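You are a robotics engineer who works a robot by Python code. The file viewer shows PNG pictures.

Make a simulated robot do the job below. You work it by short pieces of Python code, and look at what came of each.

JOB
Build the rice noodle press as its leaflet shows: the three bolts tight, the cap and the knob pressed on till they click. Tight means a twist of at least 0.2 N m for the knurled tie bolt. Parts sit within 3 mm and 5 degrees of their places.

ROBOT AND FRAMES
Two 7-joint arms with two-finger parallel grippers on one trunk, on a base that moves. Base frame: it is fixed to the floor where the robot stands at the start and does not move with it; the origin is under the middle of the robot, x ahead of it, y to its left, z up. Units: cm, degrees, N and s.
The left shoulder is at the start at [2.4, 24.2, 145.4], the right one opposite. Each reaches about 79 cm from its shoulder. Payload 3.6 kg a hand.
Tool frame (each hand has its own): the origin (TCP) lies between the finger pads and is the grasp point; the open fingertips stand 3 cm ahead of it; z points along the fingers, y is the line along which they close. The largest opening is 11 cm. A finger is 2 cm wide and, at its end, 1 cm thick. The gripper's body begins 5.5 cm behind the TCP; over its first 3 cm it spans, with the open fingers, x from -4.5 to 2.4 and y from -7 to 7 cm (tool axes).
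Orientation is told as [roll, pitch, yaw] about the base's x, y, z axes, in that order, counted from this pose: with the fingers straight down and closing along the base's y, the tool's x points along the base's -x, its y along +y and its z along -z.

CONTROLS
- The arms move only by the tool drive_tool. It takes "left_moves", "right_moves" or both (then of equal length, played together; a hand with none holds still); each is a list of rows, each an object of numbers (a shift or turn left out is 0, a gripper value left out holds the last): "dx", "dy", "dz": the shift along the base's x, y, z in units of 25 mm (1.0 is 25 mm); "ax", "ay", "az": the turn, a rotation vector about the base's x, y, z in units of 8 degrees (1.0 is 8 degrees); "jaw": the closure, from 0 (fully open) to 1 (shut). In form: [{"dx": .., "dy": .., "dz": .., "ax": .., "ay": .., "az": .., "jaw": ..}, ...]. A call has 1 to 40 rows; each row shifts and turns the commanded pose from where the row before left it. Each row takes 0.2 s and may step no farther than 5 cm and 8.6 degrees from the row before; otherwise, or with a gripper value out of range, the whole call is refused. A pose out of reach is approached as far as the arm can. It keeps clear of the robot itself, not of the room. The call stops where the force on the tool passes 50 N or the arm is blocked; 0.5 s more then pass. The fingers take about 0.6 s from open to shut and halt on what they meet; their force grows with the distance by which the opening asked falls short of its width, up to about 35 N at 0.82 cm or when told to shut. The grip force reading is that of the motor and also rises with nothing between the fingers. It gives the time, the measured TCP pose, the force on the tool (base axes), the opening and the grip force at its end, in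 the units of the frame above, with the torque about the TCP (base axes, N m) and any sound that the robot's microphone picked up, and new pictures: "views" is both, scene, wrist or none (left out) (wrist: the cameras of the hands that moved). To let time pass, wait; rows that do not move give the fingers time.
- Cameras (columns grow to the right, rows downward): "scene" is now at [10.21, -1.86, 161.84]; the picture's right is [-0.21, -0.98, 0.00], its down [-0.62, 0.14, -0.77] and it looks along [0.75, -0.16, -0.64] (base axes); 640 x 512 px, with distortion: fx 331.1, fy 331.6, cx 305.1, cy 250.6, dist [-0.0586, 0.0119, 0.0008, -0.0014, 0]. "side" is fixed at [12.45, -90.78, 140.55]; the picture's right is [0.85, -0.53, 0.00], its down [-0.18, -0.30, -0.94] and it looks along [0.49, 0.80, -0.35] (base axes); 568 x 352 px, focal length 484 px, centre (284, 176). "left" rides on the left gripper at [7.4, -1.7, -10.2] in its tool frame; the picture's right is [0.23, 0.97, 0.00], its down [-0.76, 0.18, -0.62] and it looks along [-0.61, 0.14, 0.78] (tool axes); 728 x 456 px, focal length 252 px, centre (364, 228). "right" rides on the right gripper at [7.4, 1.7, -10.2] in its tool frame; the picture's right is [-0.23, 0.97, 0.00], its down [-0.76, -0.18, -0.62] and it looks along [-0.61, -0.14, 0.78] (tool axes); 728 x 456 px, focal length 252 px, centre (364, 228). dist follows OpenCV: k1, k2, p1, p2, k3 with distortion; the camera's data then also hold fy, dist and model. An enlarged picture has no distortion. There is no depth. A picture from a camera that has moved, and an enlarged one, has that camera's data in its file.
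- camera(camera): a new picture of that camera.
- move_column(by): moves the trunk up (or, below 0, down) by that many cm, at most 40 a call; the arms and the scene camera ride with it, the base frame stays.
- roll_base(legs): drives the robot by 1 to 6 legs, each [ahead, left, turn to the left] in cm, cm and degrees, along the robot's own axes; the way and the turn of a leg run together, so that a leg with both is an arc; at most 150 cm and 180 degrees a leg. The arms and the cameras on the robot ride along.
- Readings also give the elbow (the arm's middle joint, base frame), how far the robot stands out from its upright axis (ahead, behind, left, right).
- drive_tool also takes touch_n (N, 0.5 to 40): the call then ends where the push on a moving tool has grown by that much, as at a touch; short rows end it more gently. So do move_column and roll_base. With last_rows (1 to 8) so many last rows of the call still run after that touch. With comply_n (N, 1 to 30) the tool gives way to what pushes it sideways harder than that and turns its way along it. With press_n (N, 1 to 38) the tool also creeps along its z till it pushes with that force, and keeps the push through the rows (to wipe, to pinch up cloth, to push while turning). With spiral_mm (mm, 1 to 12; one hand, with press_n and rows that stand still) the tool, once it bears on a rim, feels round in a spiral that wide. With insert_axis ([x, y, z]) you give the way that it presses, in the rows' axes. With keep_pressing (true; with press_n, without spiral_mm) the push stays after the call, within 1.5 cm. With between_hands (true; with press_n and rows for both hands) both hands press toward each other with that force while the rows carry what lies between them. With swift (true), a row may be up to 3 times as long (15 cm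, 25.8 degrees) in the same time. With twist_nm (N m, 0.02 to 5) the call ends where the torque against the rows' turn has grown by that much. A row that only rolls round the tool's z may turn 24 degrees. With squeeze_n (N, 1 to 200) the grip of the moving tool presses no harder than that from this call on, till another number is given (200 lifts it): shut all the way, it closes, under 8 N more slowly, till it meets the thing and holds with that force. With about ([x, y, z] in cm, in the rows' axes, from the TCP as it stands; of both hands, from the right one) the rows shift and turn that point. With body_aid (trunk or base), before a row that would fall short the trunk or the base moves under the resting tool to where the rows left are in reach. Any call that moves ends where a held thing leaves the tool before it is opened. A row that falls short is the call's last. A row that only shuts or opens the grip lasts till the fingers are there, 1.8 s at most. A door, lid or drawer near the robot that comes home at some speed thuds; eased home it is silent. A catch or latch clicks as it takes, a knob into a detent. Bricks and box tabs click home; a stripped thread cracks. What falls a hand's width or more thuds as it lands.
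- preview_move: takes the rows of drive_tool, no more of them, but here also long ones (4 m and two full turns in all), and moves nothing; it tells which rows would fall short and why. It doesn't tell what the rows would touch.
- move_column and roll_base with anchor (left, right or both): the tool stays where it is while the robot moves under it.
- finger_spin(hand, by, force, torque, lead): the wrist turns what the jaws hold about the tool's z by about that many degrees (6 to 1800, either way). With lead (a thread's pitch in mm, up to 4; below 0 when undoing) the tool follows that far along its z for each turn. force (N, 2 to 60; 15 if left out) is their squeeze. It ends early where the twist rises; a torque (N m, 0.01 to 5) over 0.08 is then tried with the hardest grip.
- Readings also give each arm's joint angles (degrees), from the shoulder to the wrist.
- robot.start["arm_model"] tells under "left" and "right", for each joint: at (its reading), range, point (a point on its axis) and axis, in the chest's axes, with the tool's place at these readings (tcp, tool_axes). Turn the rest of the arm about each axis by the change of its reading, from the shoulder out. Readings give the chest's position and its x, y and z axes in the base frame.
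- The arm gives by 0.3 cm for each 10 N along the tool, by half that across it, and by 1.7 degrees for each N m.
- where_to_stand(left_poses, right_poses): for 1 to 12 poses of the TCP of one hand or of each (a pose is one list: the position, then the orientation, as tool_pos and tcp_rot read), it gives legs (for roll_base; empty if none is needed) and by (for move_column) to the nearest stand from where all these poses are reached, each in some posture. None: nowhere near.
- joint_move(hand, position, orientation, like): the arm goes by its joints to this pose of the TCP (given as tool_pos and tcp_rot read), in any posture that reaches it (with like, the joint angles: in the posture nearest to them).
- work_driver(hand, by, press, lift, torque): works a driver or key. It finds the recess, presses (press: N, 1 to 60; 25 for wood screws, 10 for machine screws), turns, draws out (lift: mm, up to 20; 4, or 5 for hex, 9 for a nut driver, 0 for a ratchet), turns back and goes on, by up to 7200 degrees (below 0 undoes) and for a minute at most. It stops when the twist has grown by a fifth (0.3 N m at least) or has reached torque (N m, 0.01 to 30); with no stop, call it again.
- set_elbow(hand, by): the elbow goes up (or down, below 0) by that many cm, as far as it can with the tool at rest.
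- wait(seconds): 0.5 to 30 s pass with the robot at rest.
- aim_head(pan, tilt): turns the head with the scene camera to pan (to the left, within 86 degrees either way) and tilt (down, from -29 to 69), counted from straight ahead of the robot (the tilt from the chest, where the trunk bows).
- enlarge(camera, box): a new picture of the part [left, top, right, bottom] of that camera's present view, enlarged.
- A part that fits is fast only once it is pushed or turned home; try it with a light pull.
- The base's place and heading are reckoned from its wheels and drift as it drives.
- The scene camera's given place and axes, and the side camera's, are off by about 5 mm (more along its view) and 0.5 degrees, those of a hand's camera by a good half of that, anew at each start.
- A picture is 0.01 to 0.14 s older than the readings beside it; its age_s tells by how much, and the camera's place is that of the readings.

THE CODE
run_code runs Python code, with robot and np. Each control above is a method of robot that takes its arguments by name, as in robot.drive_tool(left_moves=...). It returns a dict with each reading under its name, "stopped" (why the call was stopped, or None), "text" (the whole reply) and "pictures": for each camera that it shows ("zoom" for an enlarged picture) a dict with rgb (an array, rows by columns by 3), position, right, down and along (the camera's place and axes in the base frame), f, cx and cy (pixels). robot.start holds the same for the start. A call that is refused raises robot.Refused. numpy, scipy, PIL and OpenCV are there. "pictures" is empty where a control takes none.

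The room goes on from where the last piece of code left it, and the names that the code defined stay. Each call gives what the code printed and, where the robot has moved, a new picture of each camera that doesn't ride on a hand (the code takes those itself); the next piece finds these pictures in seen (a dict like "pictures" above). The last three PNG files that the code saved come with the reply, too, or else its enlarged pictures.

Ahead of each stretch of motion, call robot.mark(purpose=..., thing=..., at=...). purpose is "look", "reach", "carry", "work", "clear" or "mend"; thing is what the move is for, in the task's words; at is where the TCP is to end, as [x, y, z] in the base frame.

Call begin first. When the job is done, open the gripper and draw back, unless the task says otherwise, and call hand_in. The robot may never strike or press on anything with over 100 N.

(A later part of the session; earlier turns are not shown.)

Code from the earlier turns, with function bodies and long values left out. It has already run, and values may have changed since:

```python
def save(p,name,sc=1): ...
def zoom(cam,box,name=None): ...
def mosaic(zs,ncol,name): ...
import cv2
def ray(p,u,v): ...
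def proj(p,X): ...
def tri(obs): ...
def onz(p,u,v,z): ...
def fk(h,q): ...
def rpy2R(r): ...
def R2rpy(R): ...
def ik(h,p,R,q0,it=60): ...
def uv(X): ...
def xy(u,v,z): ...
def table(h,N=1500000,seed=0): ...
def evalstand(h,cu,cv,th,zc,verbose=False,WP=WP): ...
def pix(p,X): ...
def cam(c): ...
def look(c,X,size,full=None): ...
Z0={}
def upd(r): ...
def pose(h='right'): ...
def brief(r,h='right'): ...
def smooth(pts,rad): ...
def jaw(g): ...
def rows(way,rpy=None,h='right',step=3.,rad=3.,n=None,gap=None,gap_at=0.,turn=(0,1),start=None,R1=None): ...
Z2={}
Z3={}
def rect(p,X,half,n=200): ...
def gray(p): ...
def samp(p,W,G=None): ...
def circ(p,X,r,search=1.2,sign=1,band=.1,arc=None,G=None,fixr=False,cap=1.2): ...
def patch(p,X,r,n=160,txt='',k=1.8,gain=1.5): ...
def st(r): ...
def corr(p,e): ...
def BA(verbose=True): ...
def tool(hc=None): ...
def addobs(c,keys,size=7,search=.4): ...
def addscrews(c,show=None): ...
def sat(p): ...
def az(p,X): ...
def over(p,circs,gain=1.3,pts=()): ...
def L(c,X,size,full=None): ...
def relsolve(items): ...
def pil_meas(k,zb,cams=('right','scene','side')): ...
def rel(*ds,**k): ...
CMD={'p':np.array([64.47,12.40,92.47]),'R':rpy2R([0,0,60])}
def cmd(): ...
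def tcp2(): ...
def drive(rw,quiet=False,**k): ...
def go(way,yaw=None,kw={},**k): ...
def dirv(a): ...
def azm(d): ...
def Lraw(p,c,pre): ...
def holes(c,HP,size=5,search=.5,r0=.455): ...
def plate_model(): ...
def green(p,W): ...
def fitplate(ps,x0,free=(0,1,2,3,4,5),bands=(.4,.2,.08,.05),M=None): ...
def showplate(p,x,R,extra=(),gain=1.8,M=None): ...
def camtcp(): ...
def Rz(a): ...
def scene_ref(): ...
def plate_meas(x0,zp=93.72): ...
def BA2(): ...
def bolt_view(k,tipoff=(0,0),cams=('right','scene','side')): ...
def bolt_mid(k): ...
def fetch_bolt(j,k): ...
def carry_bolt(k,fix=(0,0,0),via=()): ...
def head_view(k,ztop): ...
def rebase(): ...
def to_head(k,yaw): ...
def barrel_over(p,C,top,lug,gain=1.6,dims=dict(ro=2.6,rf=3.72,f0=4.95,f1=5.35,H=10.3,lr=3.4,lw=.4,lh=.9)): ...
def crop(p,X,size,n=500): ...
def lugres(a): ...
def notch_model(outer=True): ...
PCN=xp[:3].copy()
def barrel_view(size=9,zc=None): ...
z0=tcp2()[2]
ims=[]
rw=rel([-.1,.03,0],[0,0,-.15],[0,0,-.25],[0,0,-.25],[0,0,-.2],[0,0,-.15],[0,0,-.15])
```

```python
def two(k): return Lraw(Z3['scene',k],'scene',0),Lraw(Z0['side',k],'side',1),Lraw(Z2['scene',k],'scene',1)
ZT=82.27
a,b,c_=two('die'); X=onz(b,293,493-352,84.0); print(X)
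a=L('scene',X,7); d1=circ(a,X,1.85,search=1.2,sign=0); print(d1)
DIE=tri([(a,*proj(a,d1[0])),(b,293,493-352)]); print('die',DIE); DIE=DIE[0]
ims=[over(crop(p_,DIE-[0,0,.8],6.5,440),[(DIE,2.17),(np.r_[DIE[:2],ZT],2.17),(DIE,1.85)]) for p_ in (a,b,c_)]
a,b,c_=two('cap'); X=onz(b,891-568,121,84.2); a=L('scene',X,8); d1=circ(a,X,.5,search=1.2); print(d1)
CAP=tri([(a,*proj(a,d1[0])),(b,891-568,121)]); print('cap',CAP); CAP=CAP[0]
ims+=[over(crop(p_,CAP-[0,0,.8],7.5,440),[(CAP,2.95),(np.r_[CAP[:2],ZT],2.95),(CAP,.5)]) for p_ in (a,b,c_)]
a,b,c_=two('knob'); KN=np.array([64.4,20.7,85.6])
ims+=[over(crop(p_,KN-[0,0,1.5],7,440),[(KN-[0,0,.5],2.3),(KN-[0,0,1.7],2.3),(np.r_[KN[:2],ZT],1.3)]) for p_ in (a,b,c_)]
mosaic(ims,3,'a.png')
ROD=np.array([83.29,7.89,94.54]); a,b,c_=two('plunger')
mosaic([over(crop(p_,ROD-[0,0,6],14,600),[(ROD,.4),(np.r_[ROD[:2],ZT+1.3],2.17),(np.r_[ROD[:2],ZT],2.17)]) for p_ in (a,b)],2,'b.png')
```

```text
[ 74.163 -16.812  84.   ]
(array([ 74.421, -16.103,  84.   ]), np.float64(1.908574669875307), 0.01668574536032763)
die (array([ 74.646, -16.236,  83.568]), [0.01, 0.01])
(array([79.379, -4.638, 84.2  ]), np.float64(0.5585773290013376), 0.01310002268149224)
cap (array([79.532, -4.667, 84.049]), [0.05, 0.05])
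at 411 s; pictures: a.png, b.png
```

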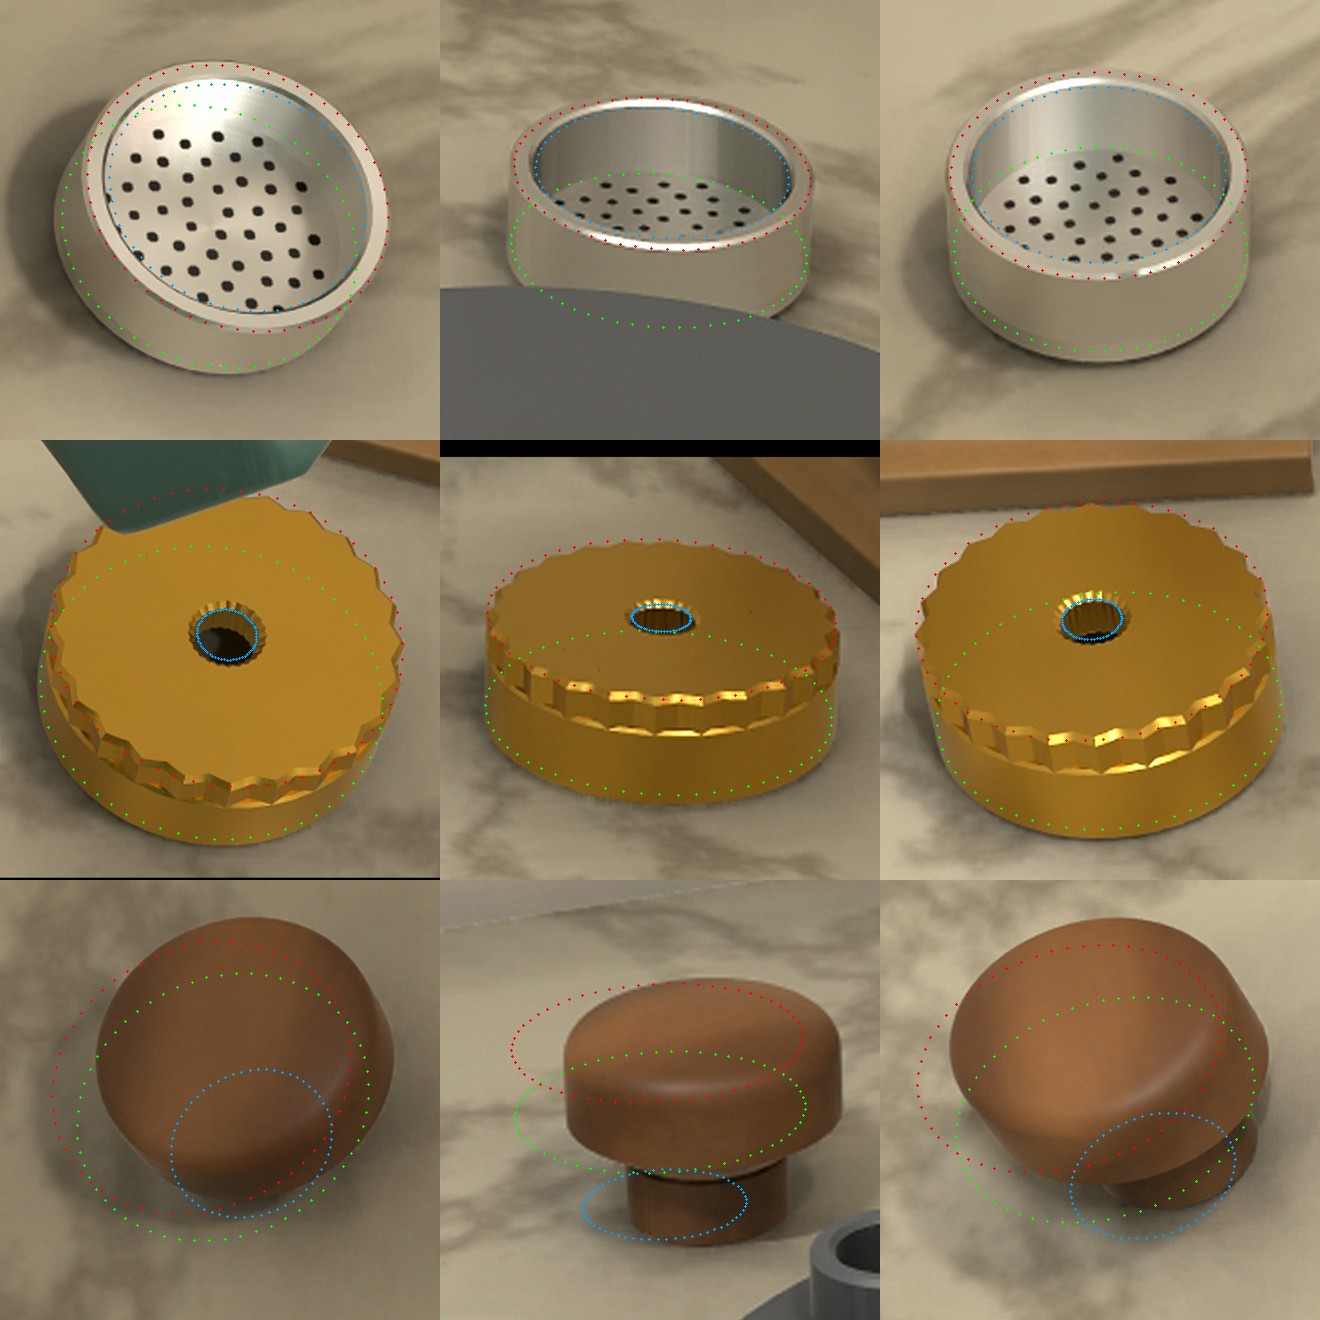

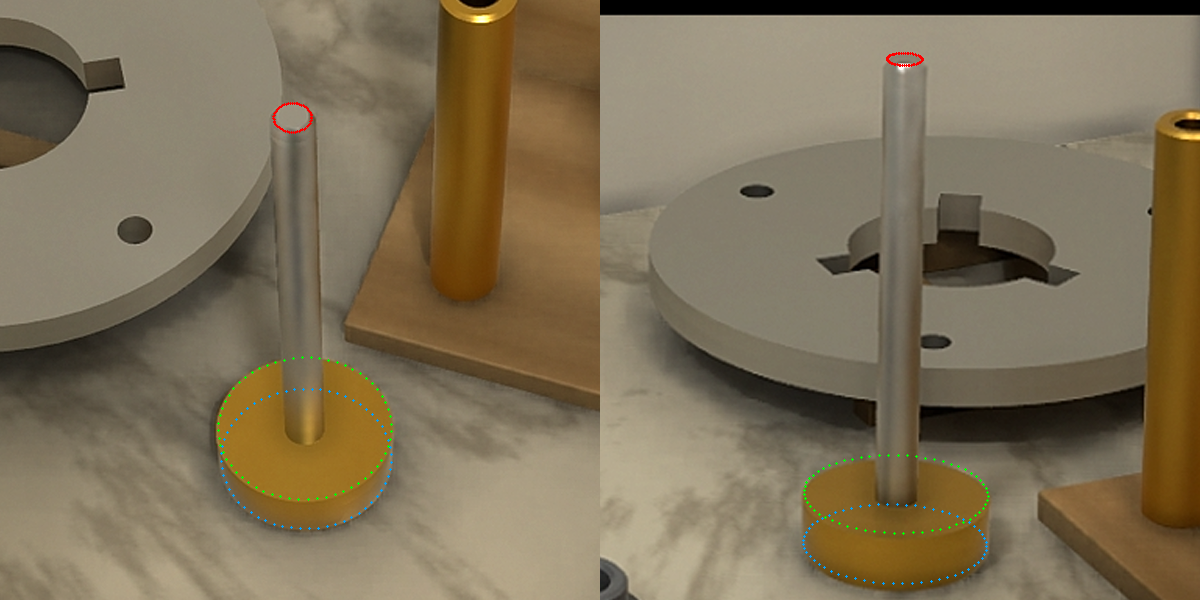

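```python
DIE=np.array([74.65,-16.2,83.65]); ZT=82.17
robot.mark(purpose='clear',thing='barrel',at=[66.7,6.5,104.8])
drive([dict(jaw=jaw(6.6))],quiet=True)
CMD['p']=np.array([66.7,6.44,99.8])
robot.mark(purpose='reach',thing='die',at=[74.65,-16.2,86.0])
r=go([np.r_[cmd()[0][:2],105],[70,-3,104.5],np.r_[DIE[:2],95],np.r_[DIE[:2],86.0]],step=3.8,rad=[1.3,5,4])
def die_view():
    ims=[]
    for c in ('right','scene','side'):
        p=L(c,DIE,8); ims.append(over(p,[(DIE,2.22),(np.r_[DIE[:2],ZT],2.22)]+([(np.r_[camtcp()[:2],DIE[2]],2.22)] if c=='right' else [])))
    return ims
BT=np.r_[PCN[:2],100.22]
ps=L('scene',BT,7); pd=L('side',BT,6); t1=circ(ps,BT,2.28,search=.3); t2=circ(pd,BT,2.26,search=.5); print(t1,t2); BTm=tri([(ps,*proj(ps,t1[0])),(pd,*proj(pd,t2[0]))]); print(BTm)
mosaic(die_view()+[over(ps,[t1[:2]])],2,'a.png'); print(tcp2())
```

```text
stopped: None | t 415.1
  tool_pos [ 74.59 -16.27  85.98];  tcp_rot [ 0.2  0.1 89.9];  force [0.4 0.  0. ];  wrist_torque [-0.03 -0.04  0.01];  finger_gap 6.61;  grasp_force 0.0;  joint angles [  93.9   65.  -124.4  130.4   83.9  -75.    27.2];  elbow [ 74.48 -41.64 119.23];
  >> right joints allow a turn about the tool's z of: [140.0, -200.0]
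(array([ 66.676,   6.548, 100.22 ]), np.float64(2.298099443664251), 0.005596566316718121) (array([ 66.7  ,   6.502, 100.22 ]), np.float64(2.2538195940913264), 0.02420983762258544)
(array([ 66.712,   6.549, 100.198]), [0.02, 0.02])
[ 74.594 -16.245  86.021]
at 415 s; pictures: scene, side, a.png
```

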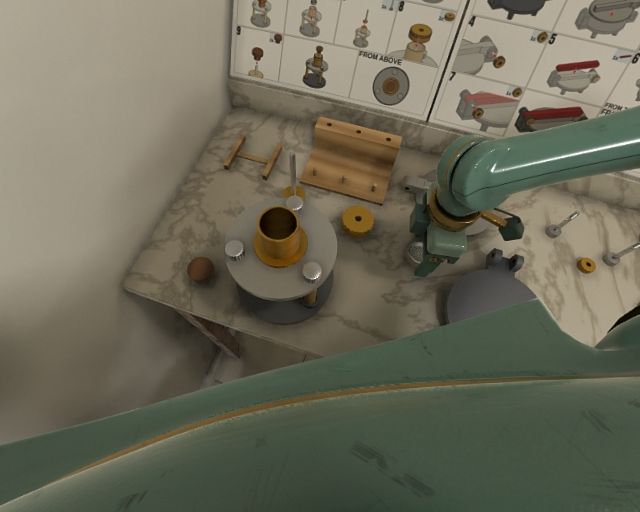

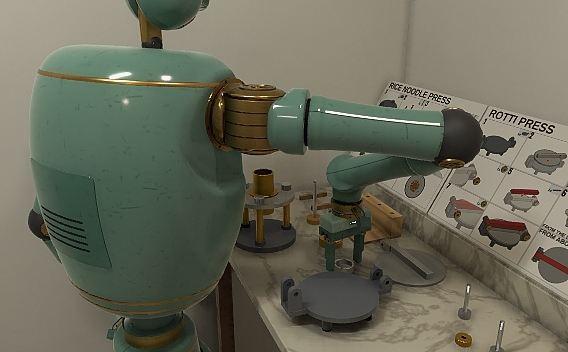

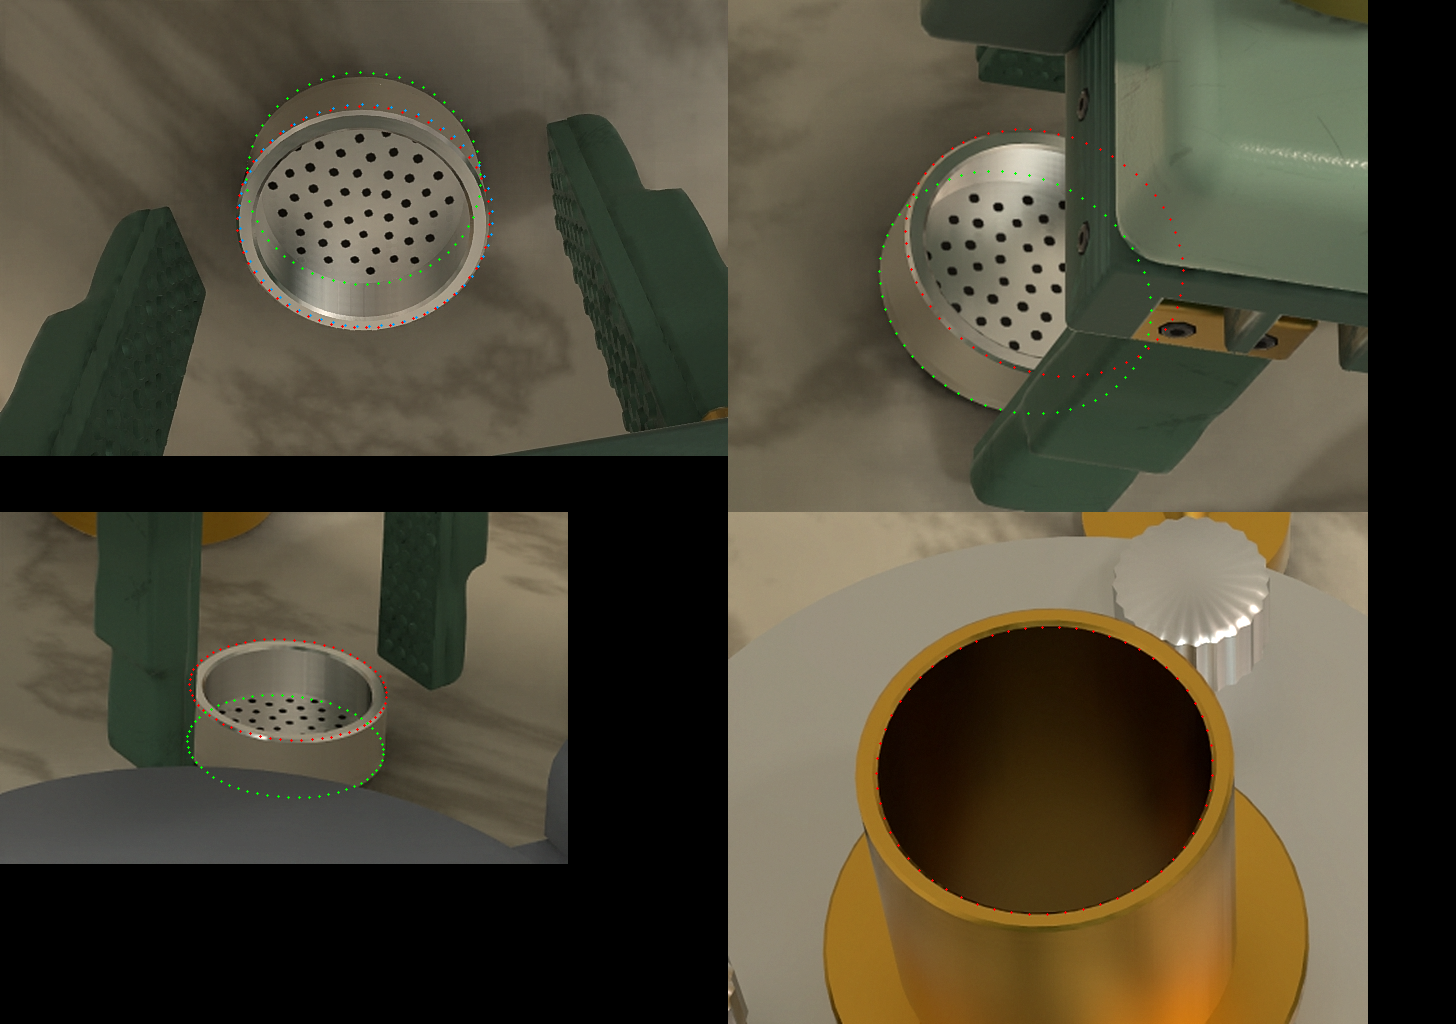

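```python
BT=np.array([66.69,6.548,100.2])
drive([dict(jaw=jaw(5.0)),dict(jaw=1.0)],squeeze_n=20); zg=tcp2()[2]
robot.mark(purpose='carry',thing='die',at=[66.7,6.55,103.3])
r=go([cmd()[0]+[0,0,9],[70.5,-4,106],np.r_[BT[:2],106.2],np.r_[BT[:2],zg+100.85-ZT]],step=3.5,rad=[4,4,1.2])
def bore_view(items,size=7,cams=('right','scene','side')):
    ims=[]; out={}
    for c in cams:
        p=L(c,BT+[0,0,.6],size); a=az(p,BT)
        h=circ(p,BT+[0,0,.06],2.36,search=.3,arc=[(a-60,a+60)],fixr=True,band=.07) if c=='right' else (BT,2.3,0)
        print(c,h); out[c]=(p,h[0])
        ims.append(over(p,[(h[0],h[1])]+[(np.r_[h[0][:2],z],r_) for z,r_ in items],1.4))
    mosaic(ims,2,'a.png'); return out
zb=ZT+tcp2()[2]-zg; print(zb); bv=bore_view([(zb+.08,2.21),(zb+1.42,2.21)])
```

```text
stopped: None | t 416.8
  tool_pos [ 74.59 -16.31  85.96];  tcp_rot [ 0.2  0.1 89.9];  force [0.5 0.2 1.4];  wrist_torque [-0.02  0.03  0.02];  finger_gap 4.34;  grasp_force 21.3;  joint angles [  93.9   65.  -124.4  130.2   84.   -74.9   27. ];  elbow [ 74.48 -41.64 119.23];
  >> right joints allow a turn about the tool's z of: [140.0, -200.0]
stopped: None | t 419.8
  tool_pos [ 66.61   6.77 104.53];  tcp_rot [ 0.1  0.1 89.9];  force [-0.6 -0.9 -0.9];  wrist_torque [ 0.   -0.01  0.03];  finger_gap 4.34;  grasp_force 20.8;  joint angles [ 119.5   18.7 -107.6  122.5  127.7  -83.7   56.4];  elbow [ 78.51 -17.96 132.2 ];
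  >> right joints allow a turn about the tool's z of: [170.0, -280.0]
100.72146021916485
right (array([ 66.678,   6.57 , 100.26 ]), 2.36, 0.00013404643710224207)
scene (array([ 66.69 ,   6.548, 100.2  ]), 2.3, 0)
side (array([ 66.69 ,   6.548, 100.2  ]), 2.3, 0)
at 420 s; pictures: scene, side, a.png
```

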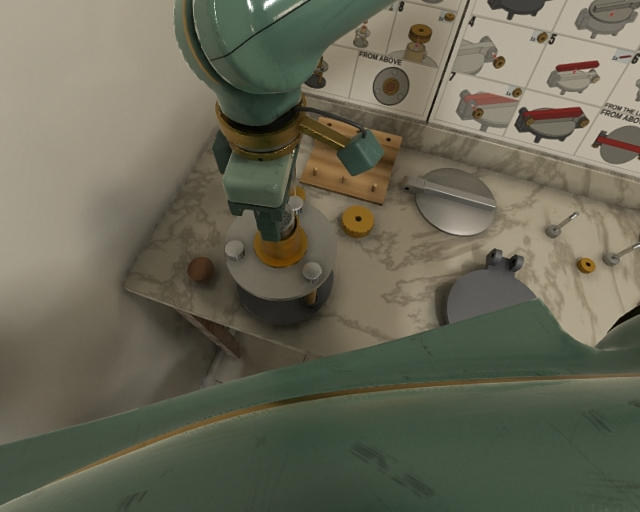

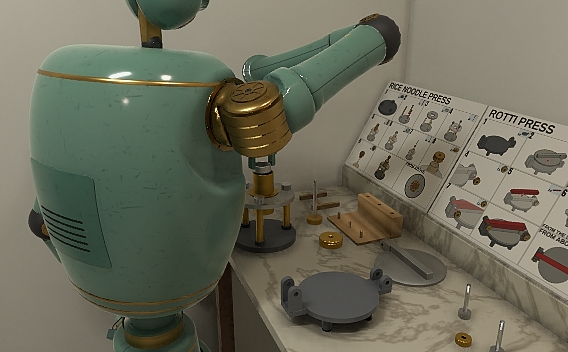

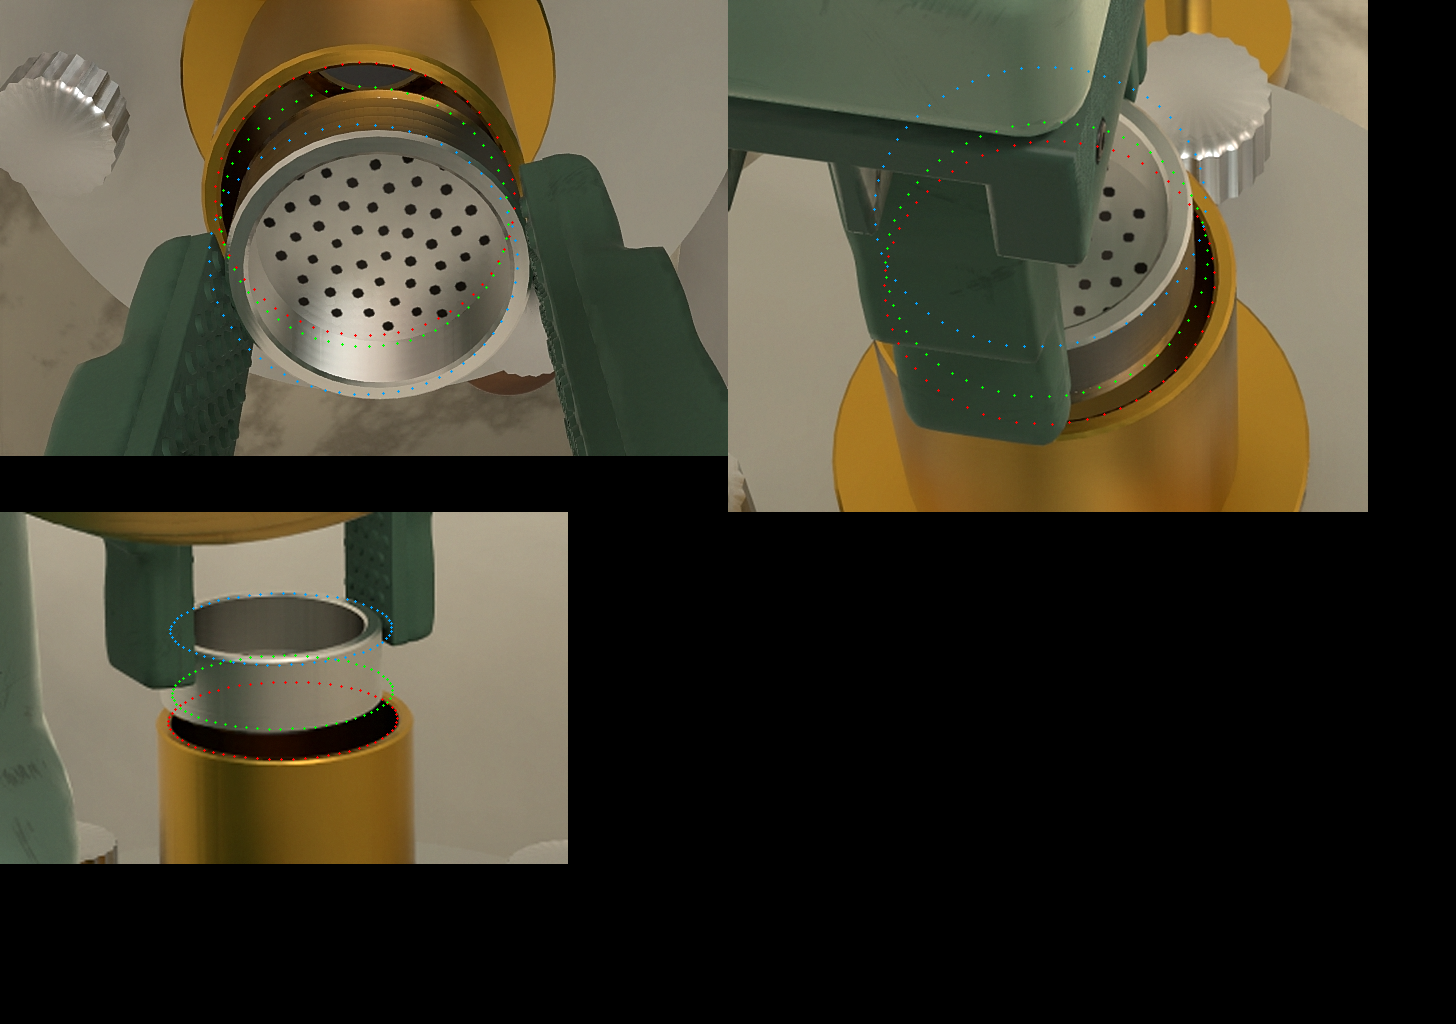

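```python
drive(rel([.18,-.11,-.12],[0,0,-.15]))
zb=ZT+tcp2()[2]-zg; print(zb); bv=bore_view([(zb+.08,2.21),(zb+1.42,2.21)])
```

```text
stopped: None | t 420.3
  tool_pos [ 66.65   6.4  104.42];  tcp_rot [ 0.1  0.1 89.9];  force [ 0.1 -0.5  0.3];  wrist_torque [ 0.02  0.01 -0.02];  finger_gap 4.34;  grasp_force 20.6;  joint angles [ 119.3   19.1 -107.8  122.7  127.3  -83.7   56.2];  elbow [ 78.76 -18.39 132.43];
  >> right joints allow a turn about the tool's z of: [170.0, -280.0]
100.56146021916486
right (array([ 66.762,   6.618, 100.26 ]), 2.36, 0.00458661546064798)
scene (array([ 66.69 ,   6.548, 100.2  ]), 2.3, 0)
side (array([ 66.69 ,   6.548, 100.2  ]), 2.3, 0)
at 420 s; pictures: scene, side, a.png
```

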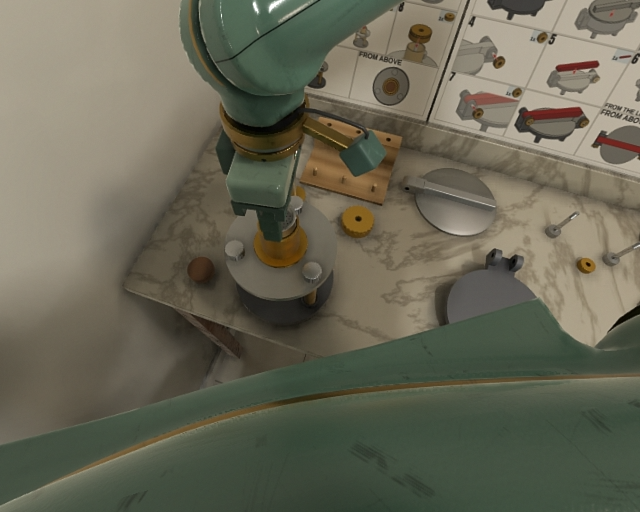

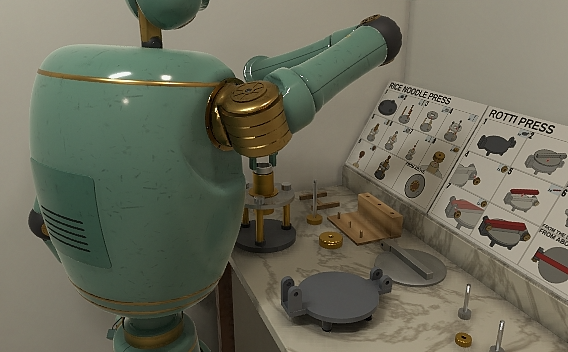

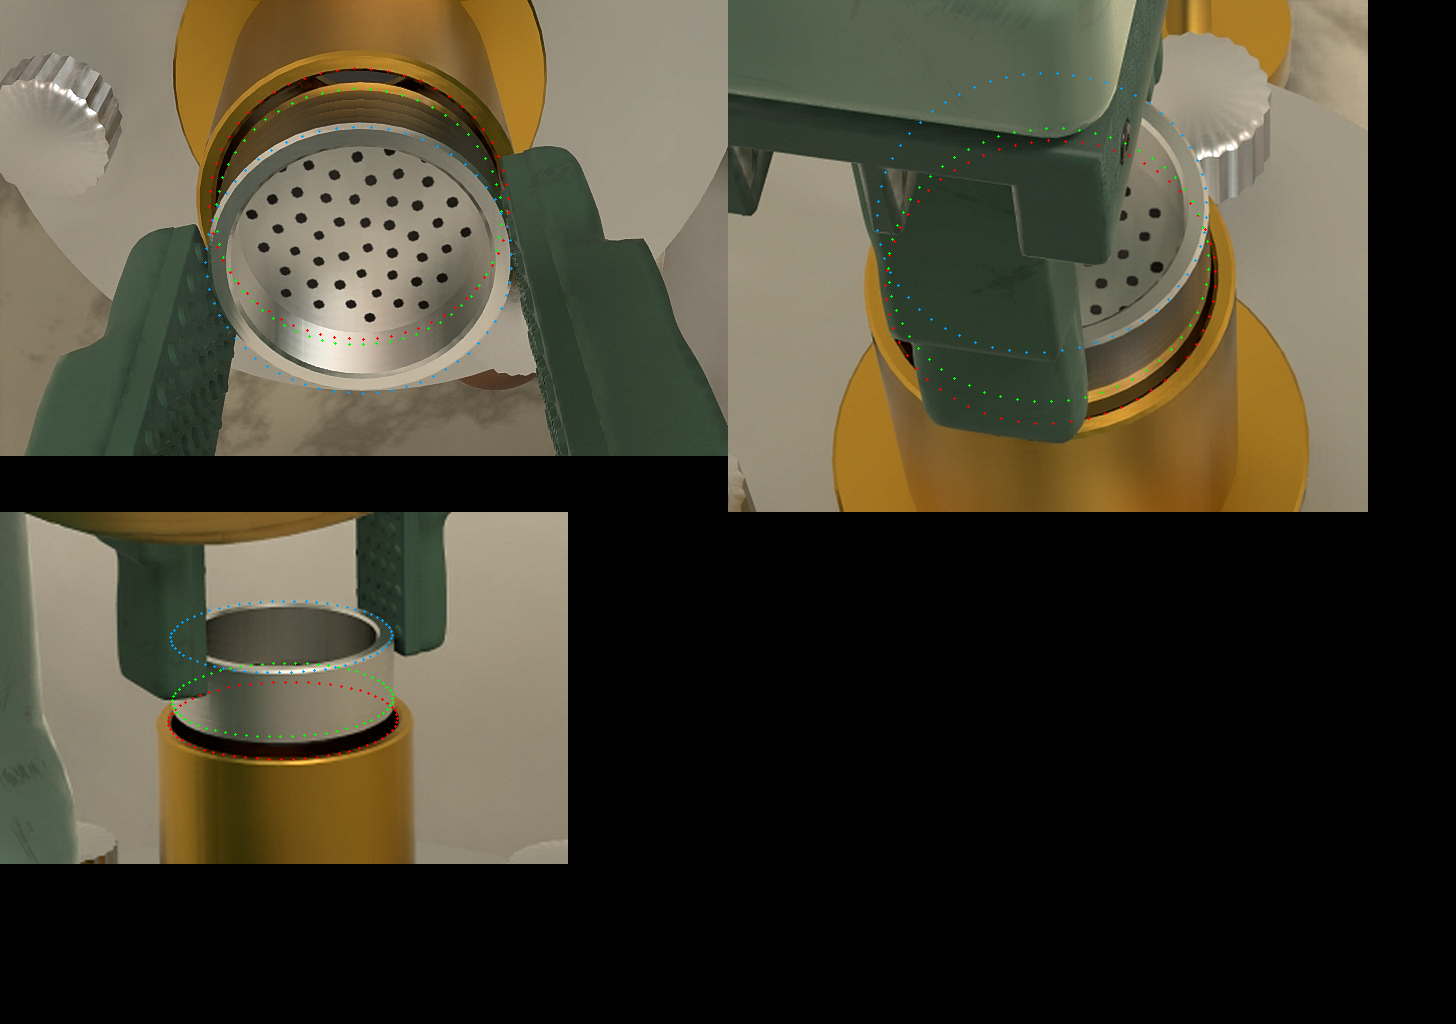

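```python
drive(rel([0,.025,-.15],[0,0,-.18],[0,0,-.2],[0,0,-.2],[0,0,-.18],[0,0,-.14]),touch_n=3)
zb=ZT+tcp2()[2]-zg; print(zb); bv=bore_view([(zb+1.42,2.21)])
```

```text
stopped: stopped in row 4 (right hand): the force on the tool changed by as much as was asked; the commanded pose now lies on the row's line, as far along as the tool got | t 421.7
  tool_pos [ 66.87   6.56 104.1 ];  tcp_rot [ 0.2  0.1 89.9];  force [-1.3  0.7  0. ];  wrist_torque [0.02 0.03 0.01];  finger_gap 4.34;  grasp_force 20.6;  joint angles [ 118.8   19.2 -108.1  122.6  126.8  -83.5   56. ];  elbow [ 79.01 -18.34 132.22];
  >> right joints allow a turn about the tool's z of: [170.0, -270.0]
  >> stopped in row 4 (right hand): the force on the tool changed by as much as was asked; the commanded pose now lies on the row's line, as far along as the tool got
  cmd [ 66.789   6.507 103.288] -> meas [ 66.894   6.515 104.026]
100.235
right (array([ 66.856,   6.575, 100.26 ]), 2.36, 0.004901929834787655)
scene (array([ 66.69 ,   6.548, 100.2  ]), 2.3, 0)
side (array([ 66.69 ,   6.548, 100.2  ]), 2.3, 0)
at 422 s; pictures: scene, side, a.png
```

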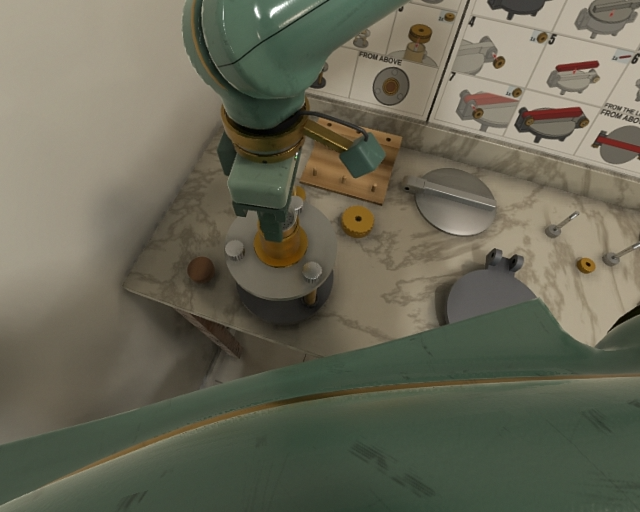

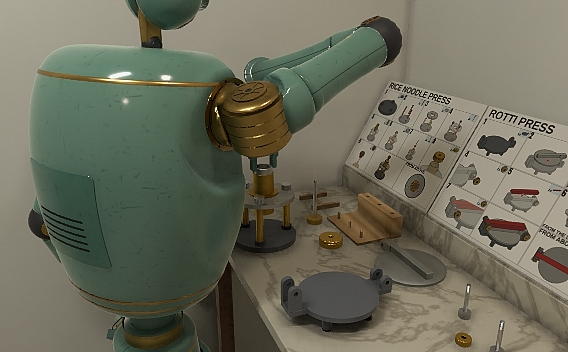

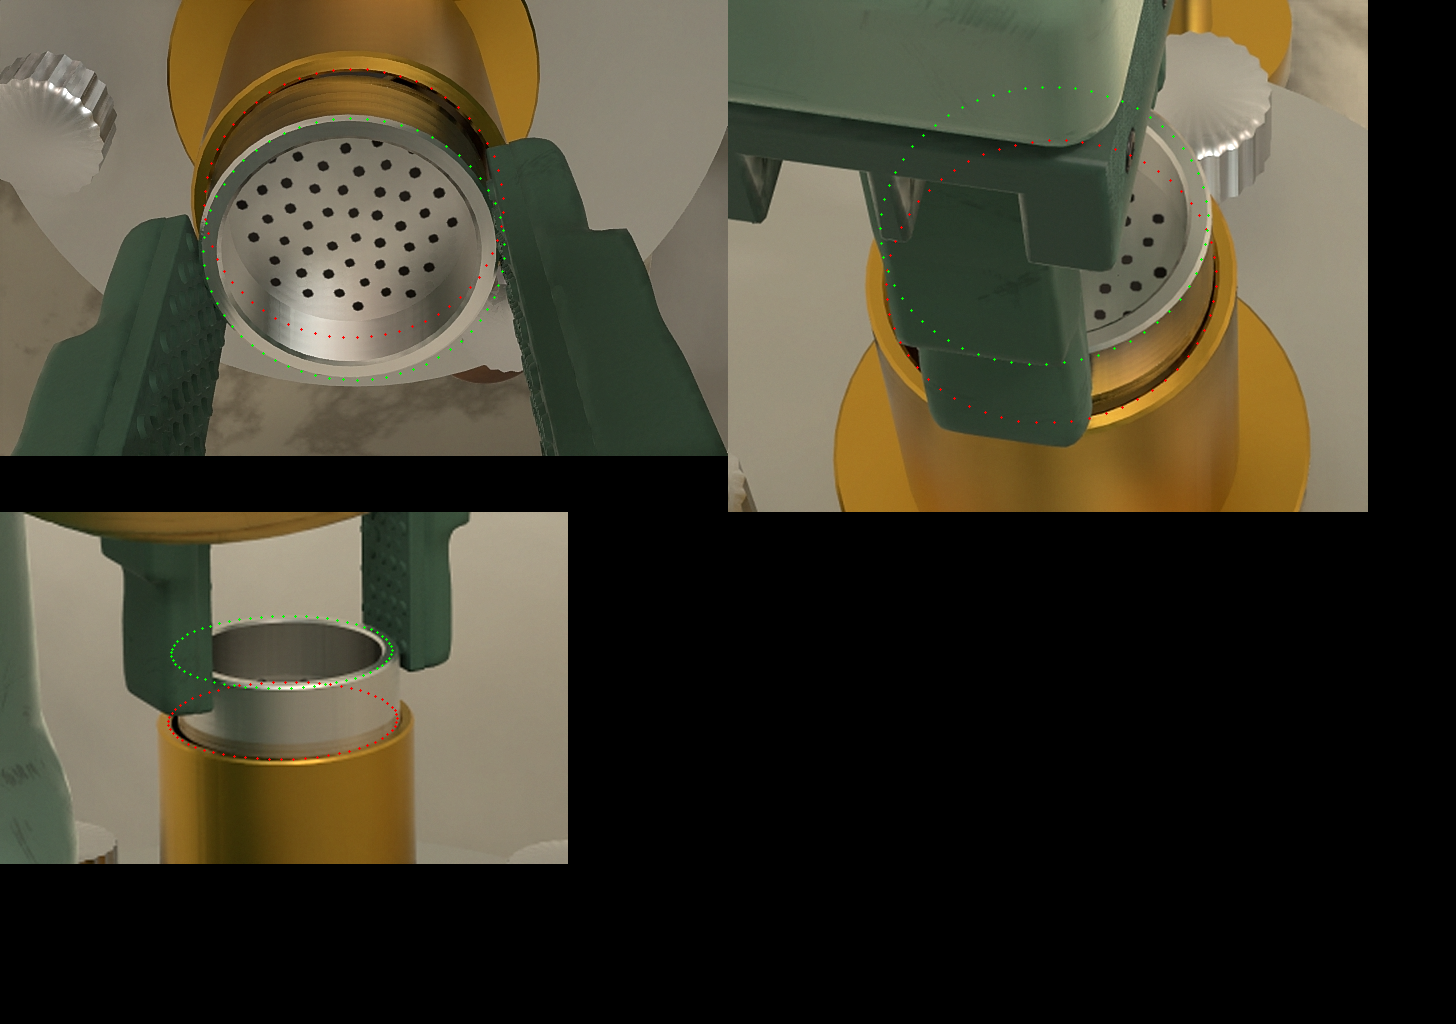

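```python
drive(rel([-.09,.05,0],[0,0,-.12],[0,0,-.2],[0,0,-.18],[0,0,-.14],[0,0,-.1]),touch_n=5)
zb=ZT+tcp2()[2]-zg; print(zb); bv=bore_view([(zb+1.42,2.21)])
```

```text
stopped: None | t 423.2
  tool_pos [ 66.79   6.44 103.36];  tcp_rot [ 0.1  0.1 89.9];  force [-0.6  0.3  0. ];  wrist_torque [-0.03  0.    0.03];  finger_gap 4.34;  grasp_force 20.7;  joint angles [ 118.1   19.  -108.6  122.8  125.4  -83.    56.4];  elbow [ 79.53 -17.89 131.49];
  >> right joints allow a turn about the tool's z of: [170.0, -270.0]
99.60146021916485
right (array([ 66.797,   6.519, 100.26 ]), 2.36, 0.002518352544690794)
scene (array([ 66.69 ,   6.548, 100.2  ]), 2.3, 0)
side (array([ 66.69 ,   6.548, 100.2  ]), 2.3, 0)
at 423 s; pictures: scene, side, a.png
```

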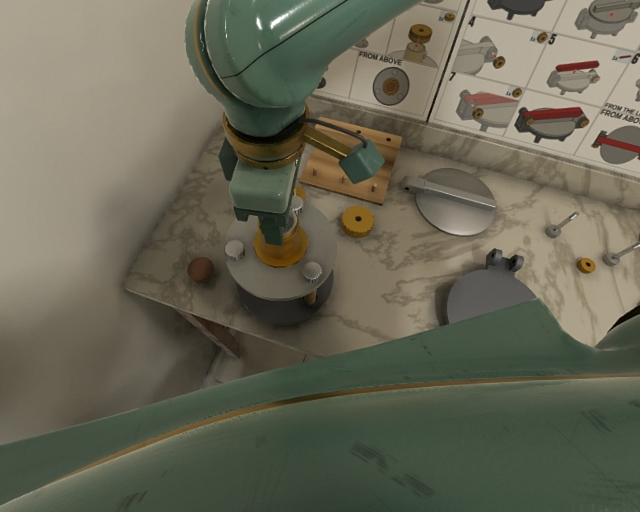

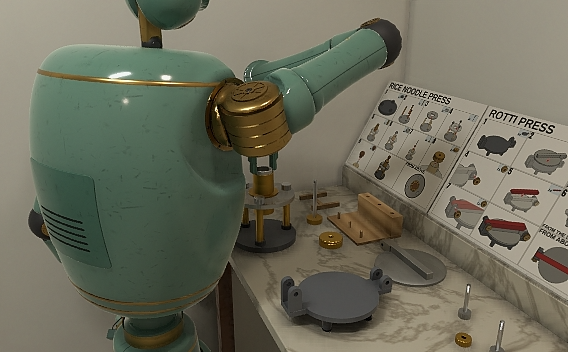

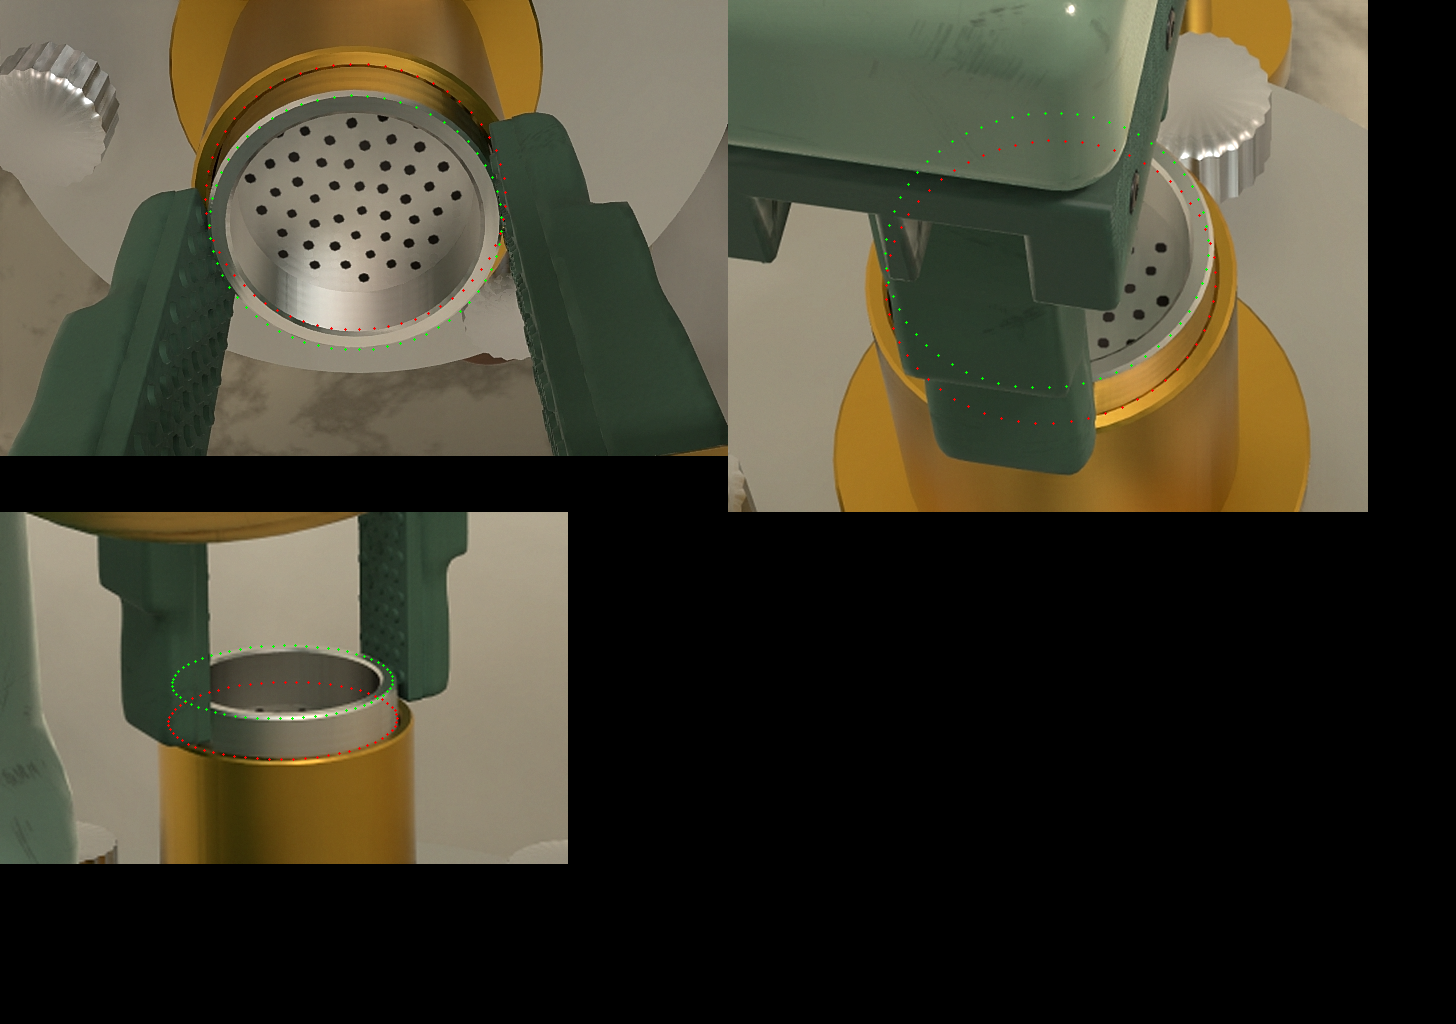

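```python
robot.mark(purpose='clear',thing='die',at=[66.8,6.5,105])
drive([dict(jaw=jaw(5.4)),dict()])
p=L('right',BT-[0,0,4],8); p2=L('right',BT+[.4,1.7,-9],4); ps=L('scene',BT-[0,0,2],7); pd=L('side',BT-[0,0,10],8)
mosaic([over(p,[],2),over(p2,[(np.r_[BT[:2],91.7],2.21),(np.r_[BT[:2],90.2],2.29)],3),over(ps,[(np.r_[BT[:2],91.7],2.21)],3),over(pd,[],2)],2,'a.png')
```

```text
stopped: None | t 423.9
  tool_pos [ 66.69   6.51 103.34];  tcp_rot [ 0.2  0.1 89.9];  force [ 0.  -0.1 -0.2];  wrist_torque [ 0.   -0.01  0.  ];  finger_gap 5.44;  grasp_force 0.0;  joint angles [ 118.1   18.9 -108.6  122.8  125.3  -82.9   56.5];  elbow [ 79.13 -17.71 132.02];
  >> right joints allow a turn about the tool's z of: [170.0, -270.0]
at 424 s; pictures: scene, side, a.png
```

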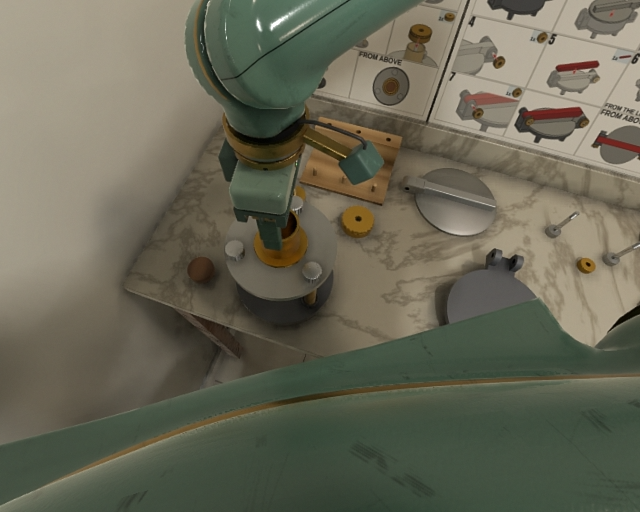

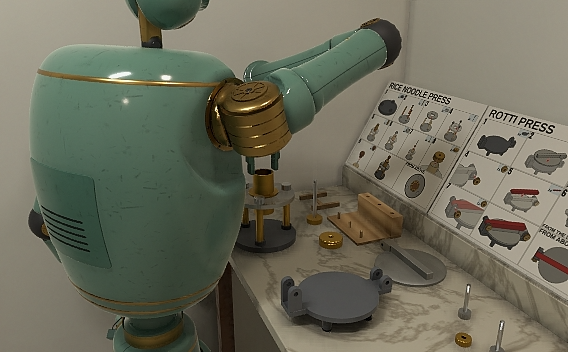

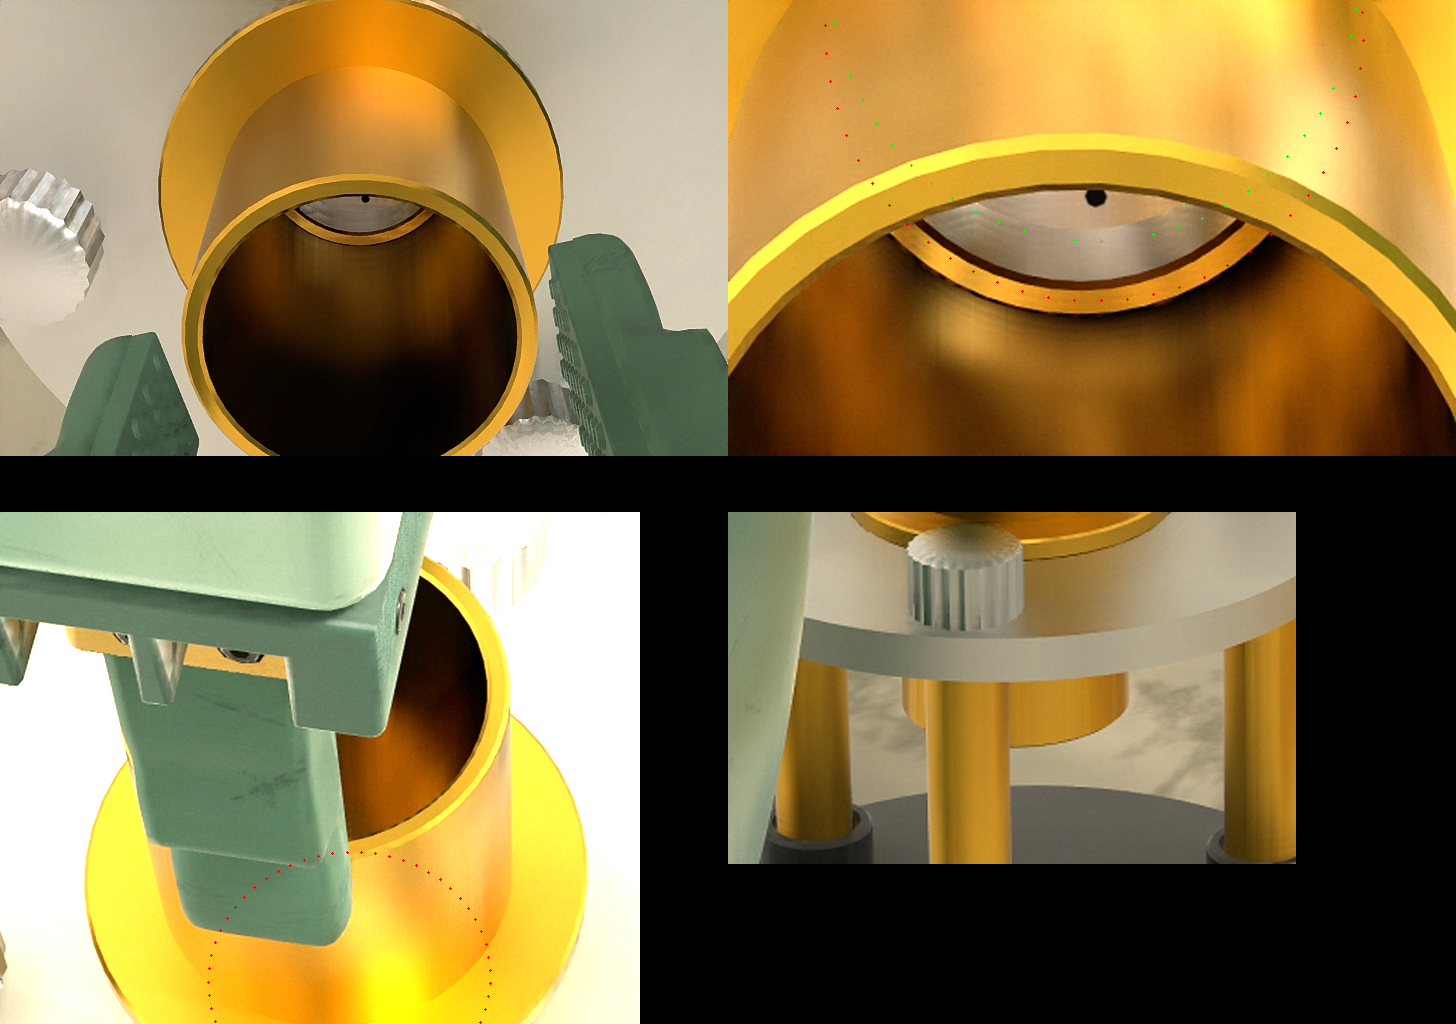

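```python
CMD['p']=np.array([66.77,6.52,103.33]); ROD=np.array([83.29,7.87,94.52])
robot.mark(purpose='reach',thing='plunger',at=[83.3,7.9,94.5])
r=go([np.r_[cmd()[0][:2],105],[73,7.1,105],np.r_[ROD[:2],101],np.r_[ROD[:2],94.5]],step=3.2,rad=[1,4,3],gap=3.0,gap_at=.25)
ph=L('right',ROD-[0,0,4],8); ct=camtcp()
mosaic([over(ph,[(ROD,.4),(np.r_[ROD[:2],83.4],2.2),(np.r_[ct[:2],ROD[2]],.4)]),L('scene',ROD-[0,0,1],8)],2,'a.png'); print(ct-ROD,tcp2()-ROD)
```

```text
stopped: None | t 426.4
  tool_pos [83.32  7.76 94.35];  tcp_rot [-0.1  0.1 90. ];  force [ 0.3  0.6 -0.3];  wrist_torque [-0.02  0.03 -0.02];  finger_gap 3.02;  grasp_force 0.0;  joint angles [ 100.6   23.1 -109.8   91.4  117.5  -85.    25.8];  elbow [ 80.59 -19.51 122.31];
  >> right joints allow a turn about the tool's z of: [170.0, -210.0]
[ 0.008 -0.088  0.06 ] [ 0.019 -0.099 -0.055]
at 426 s; pictures: scene, side, a.png
```

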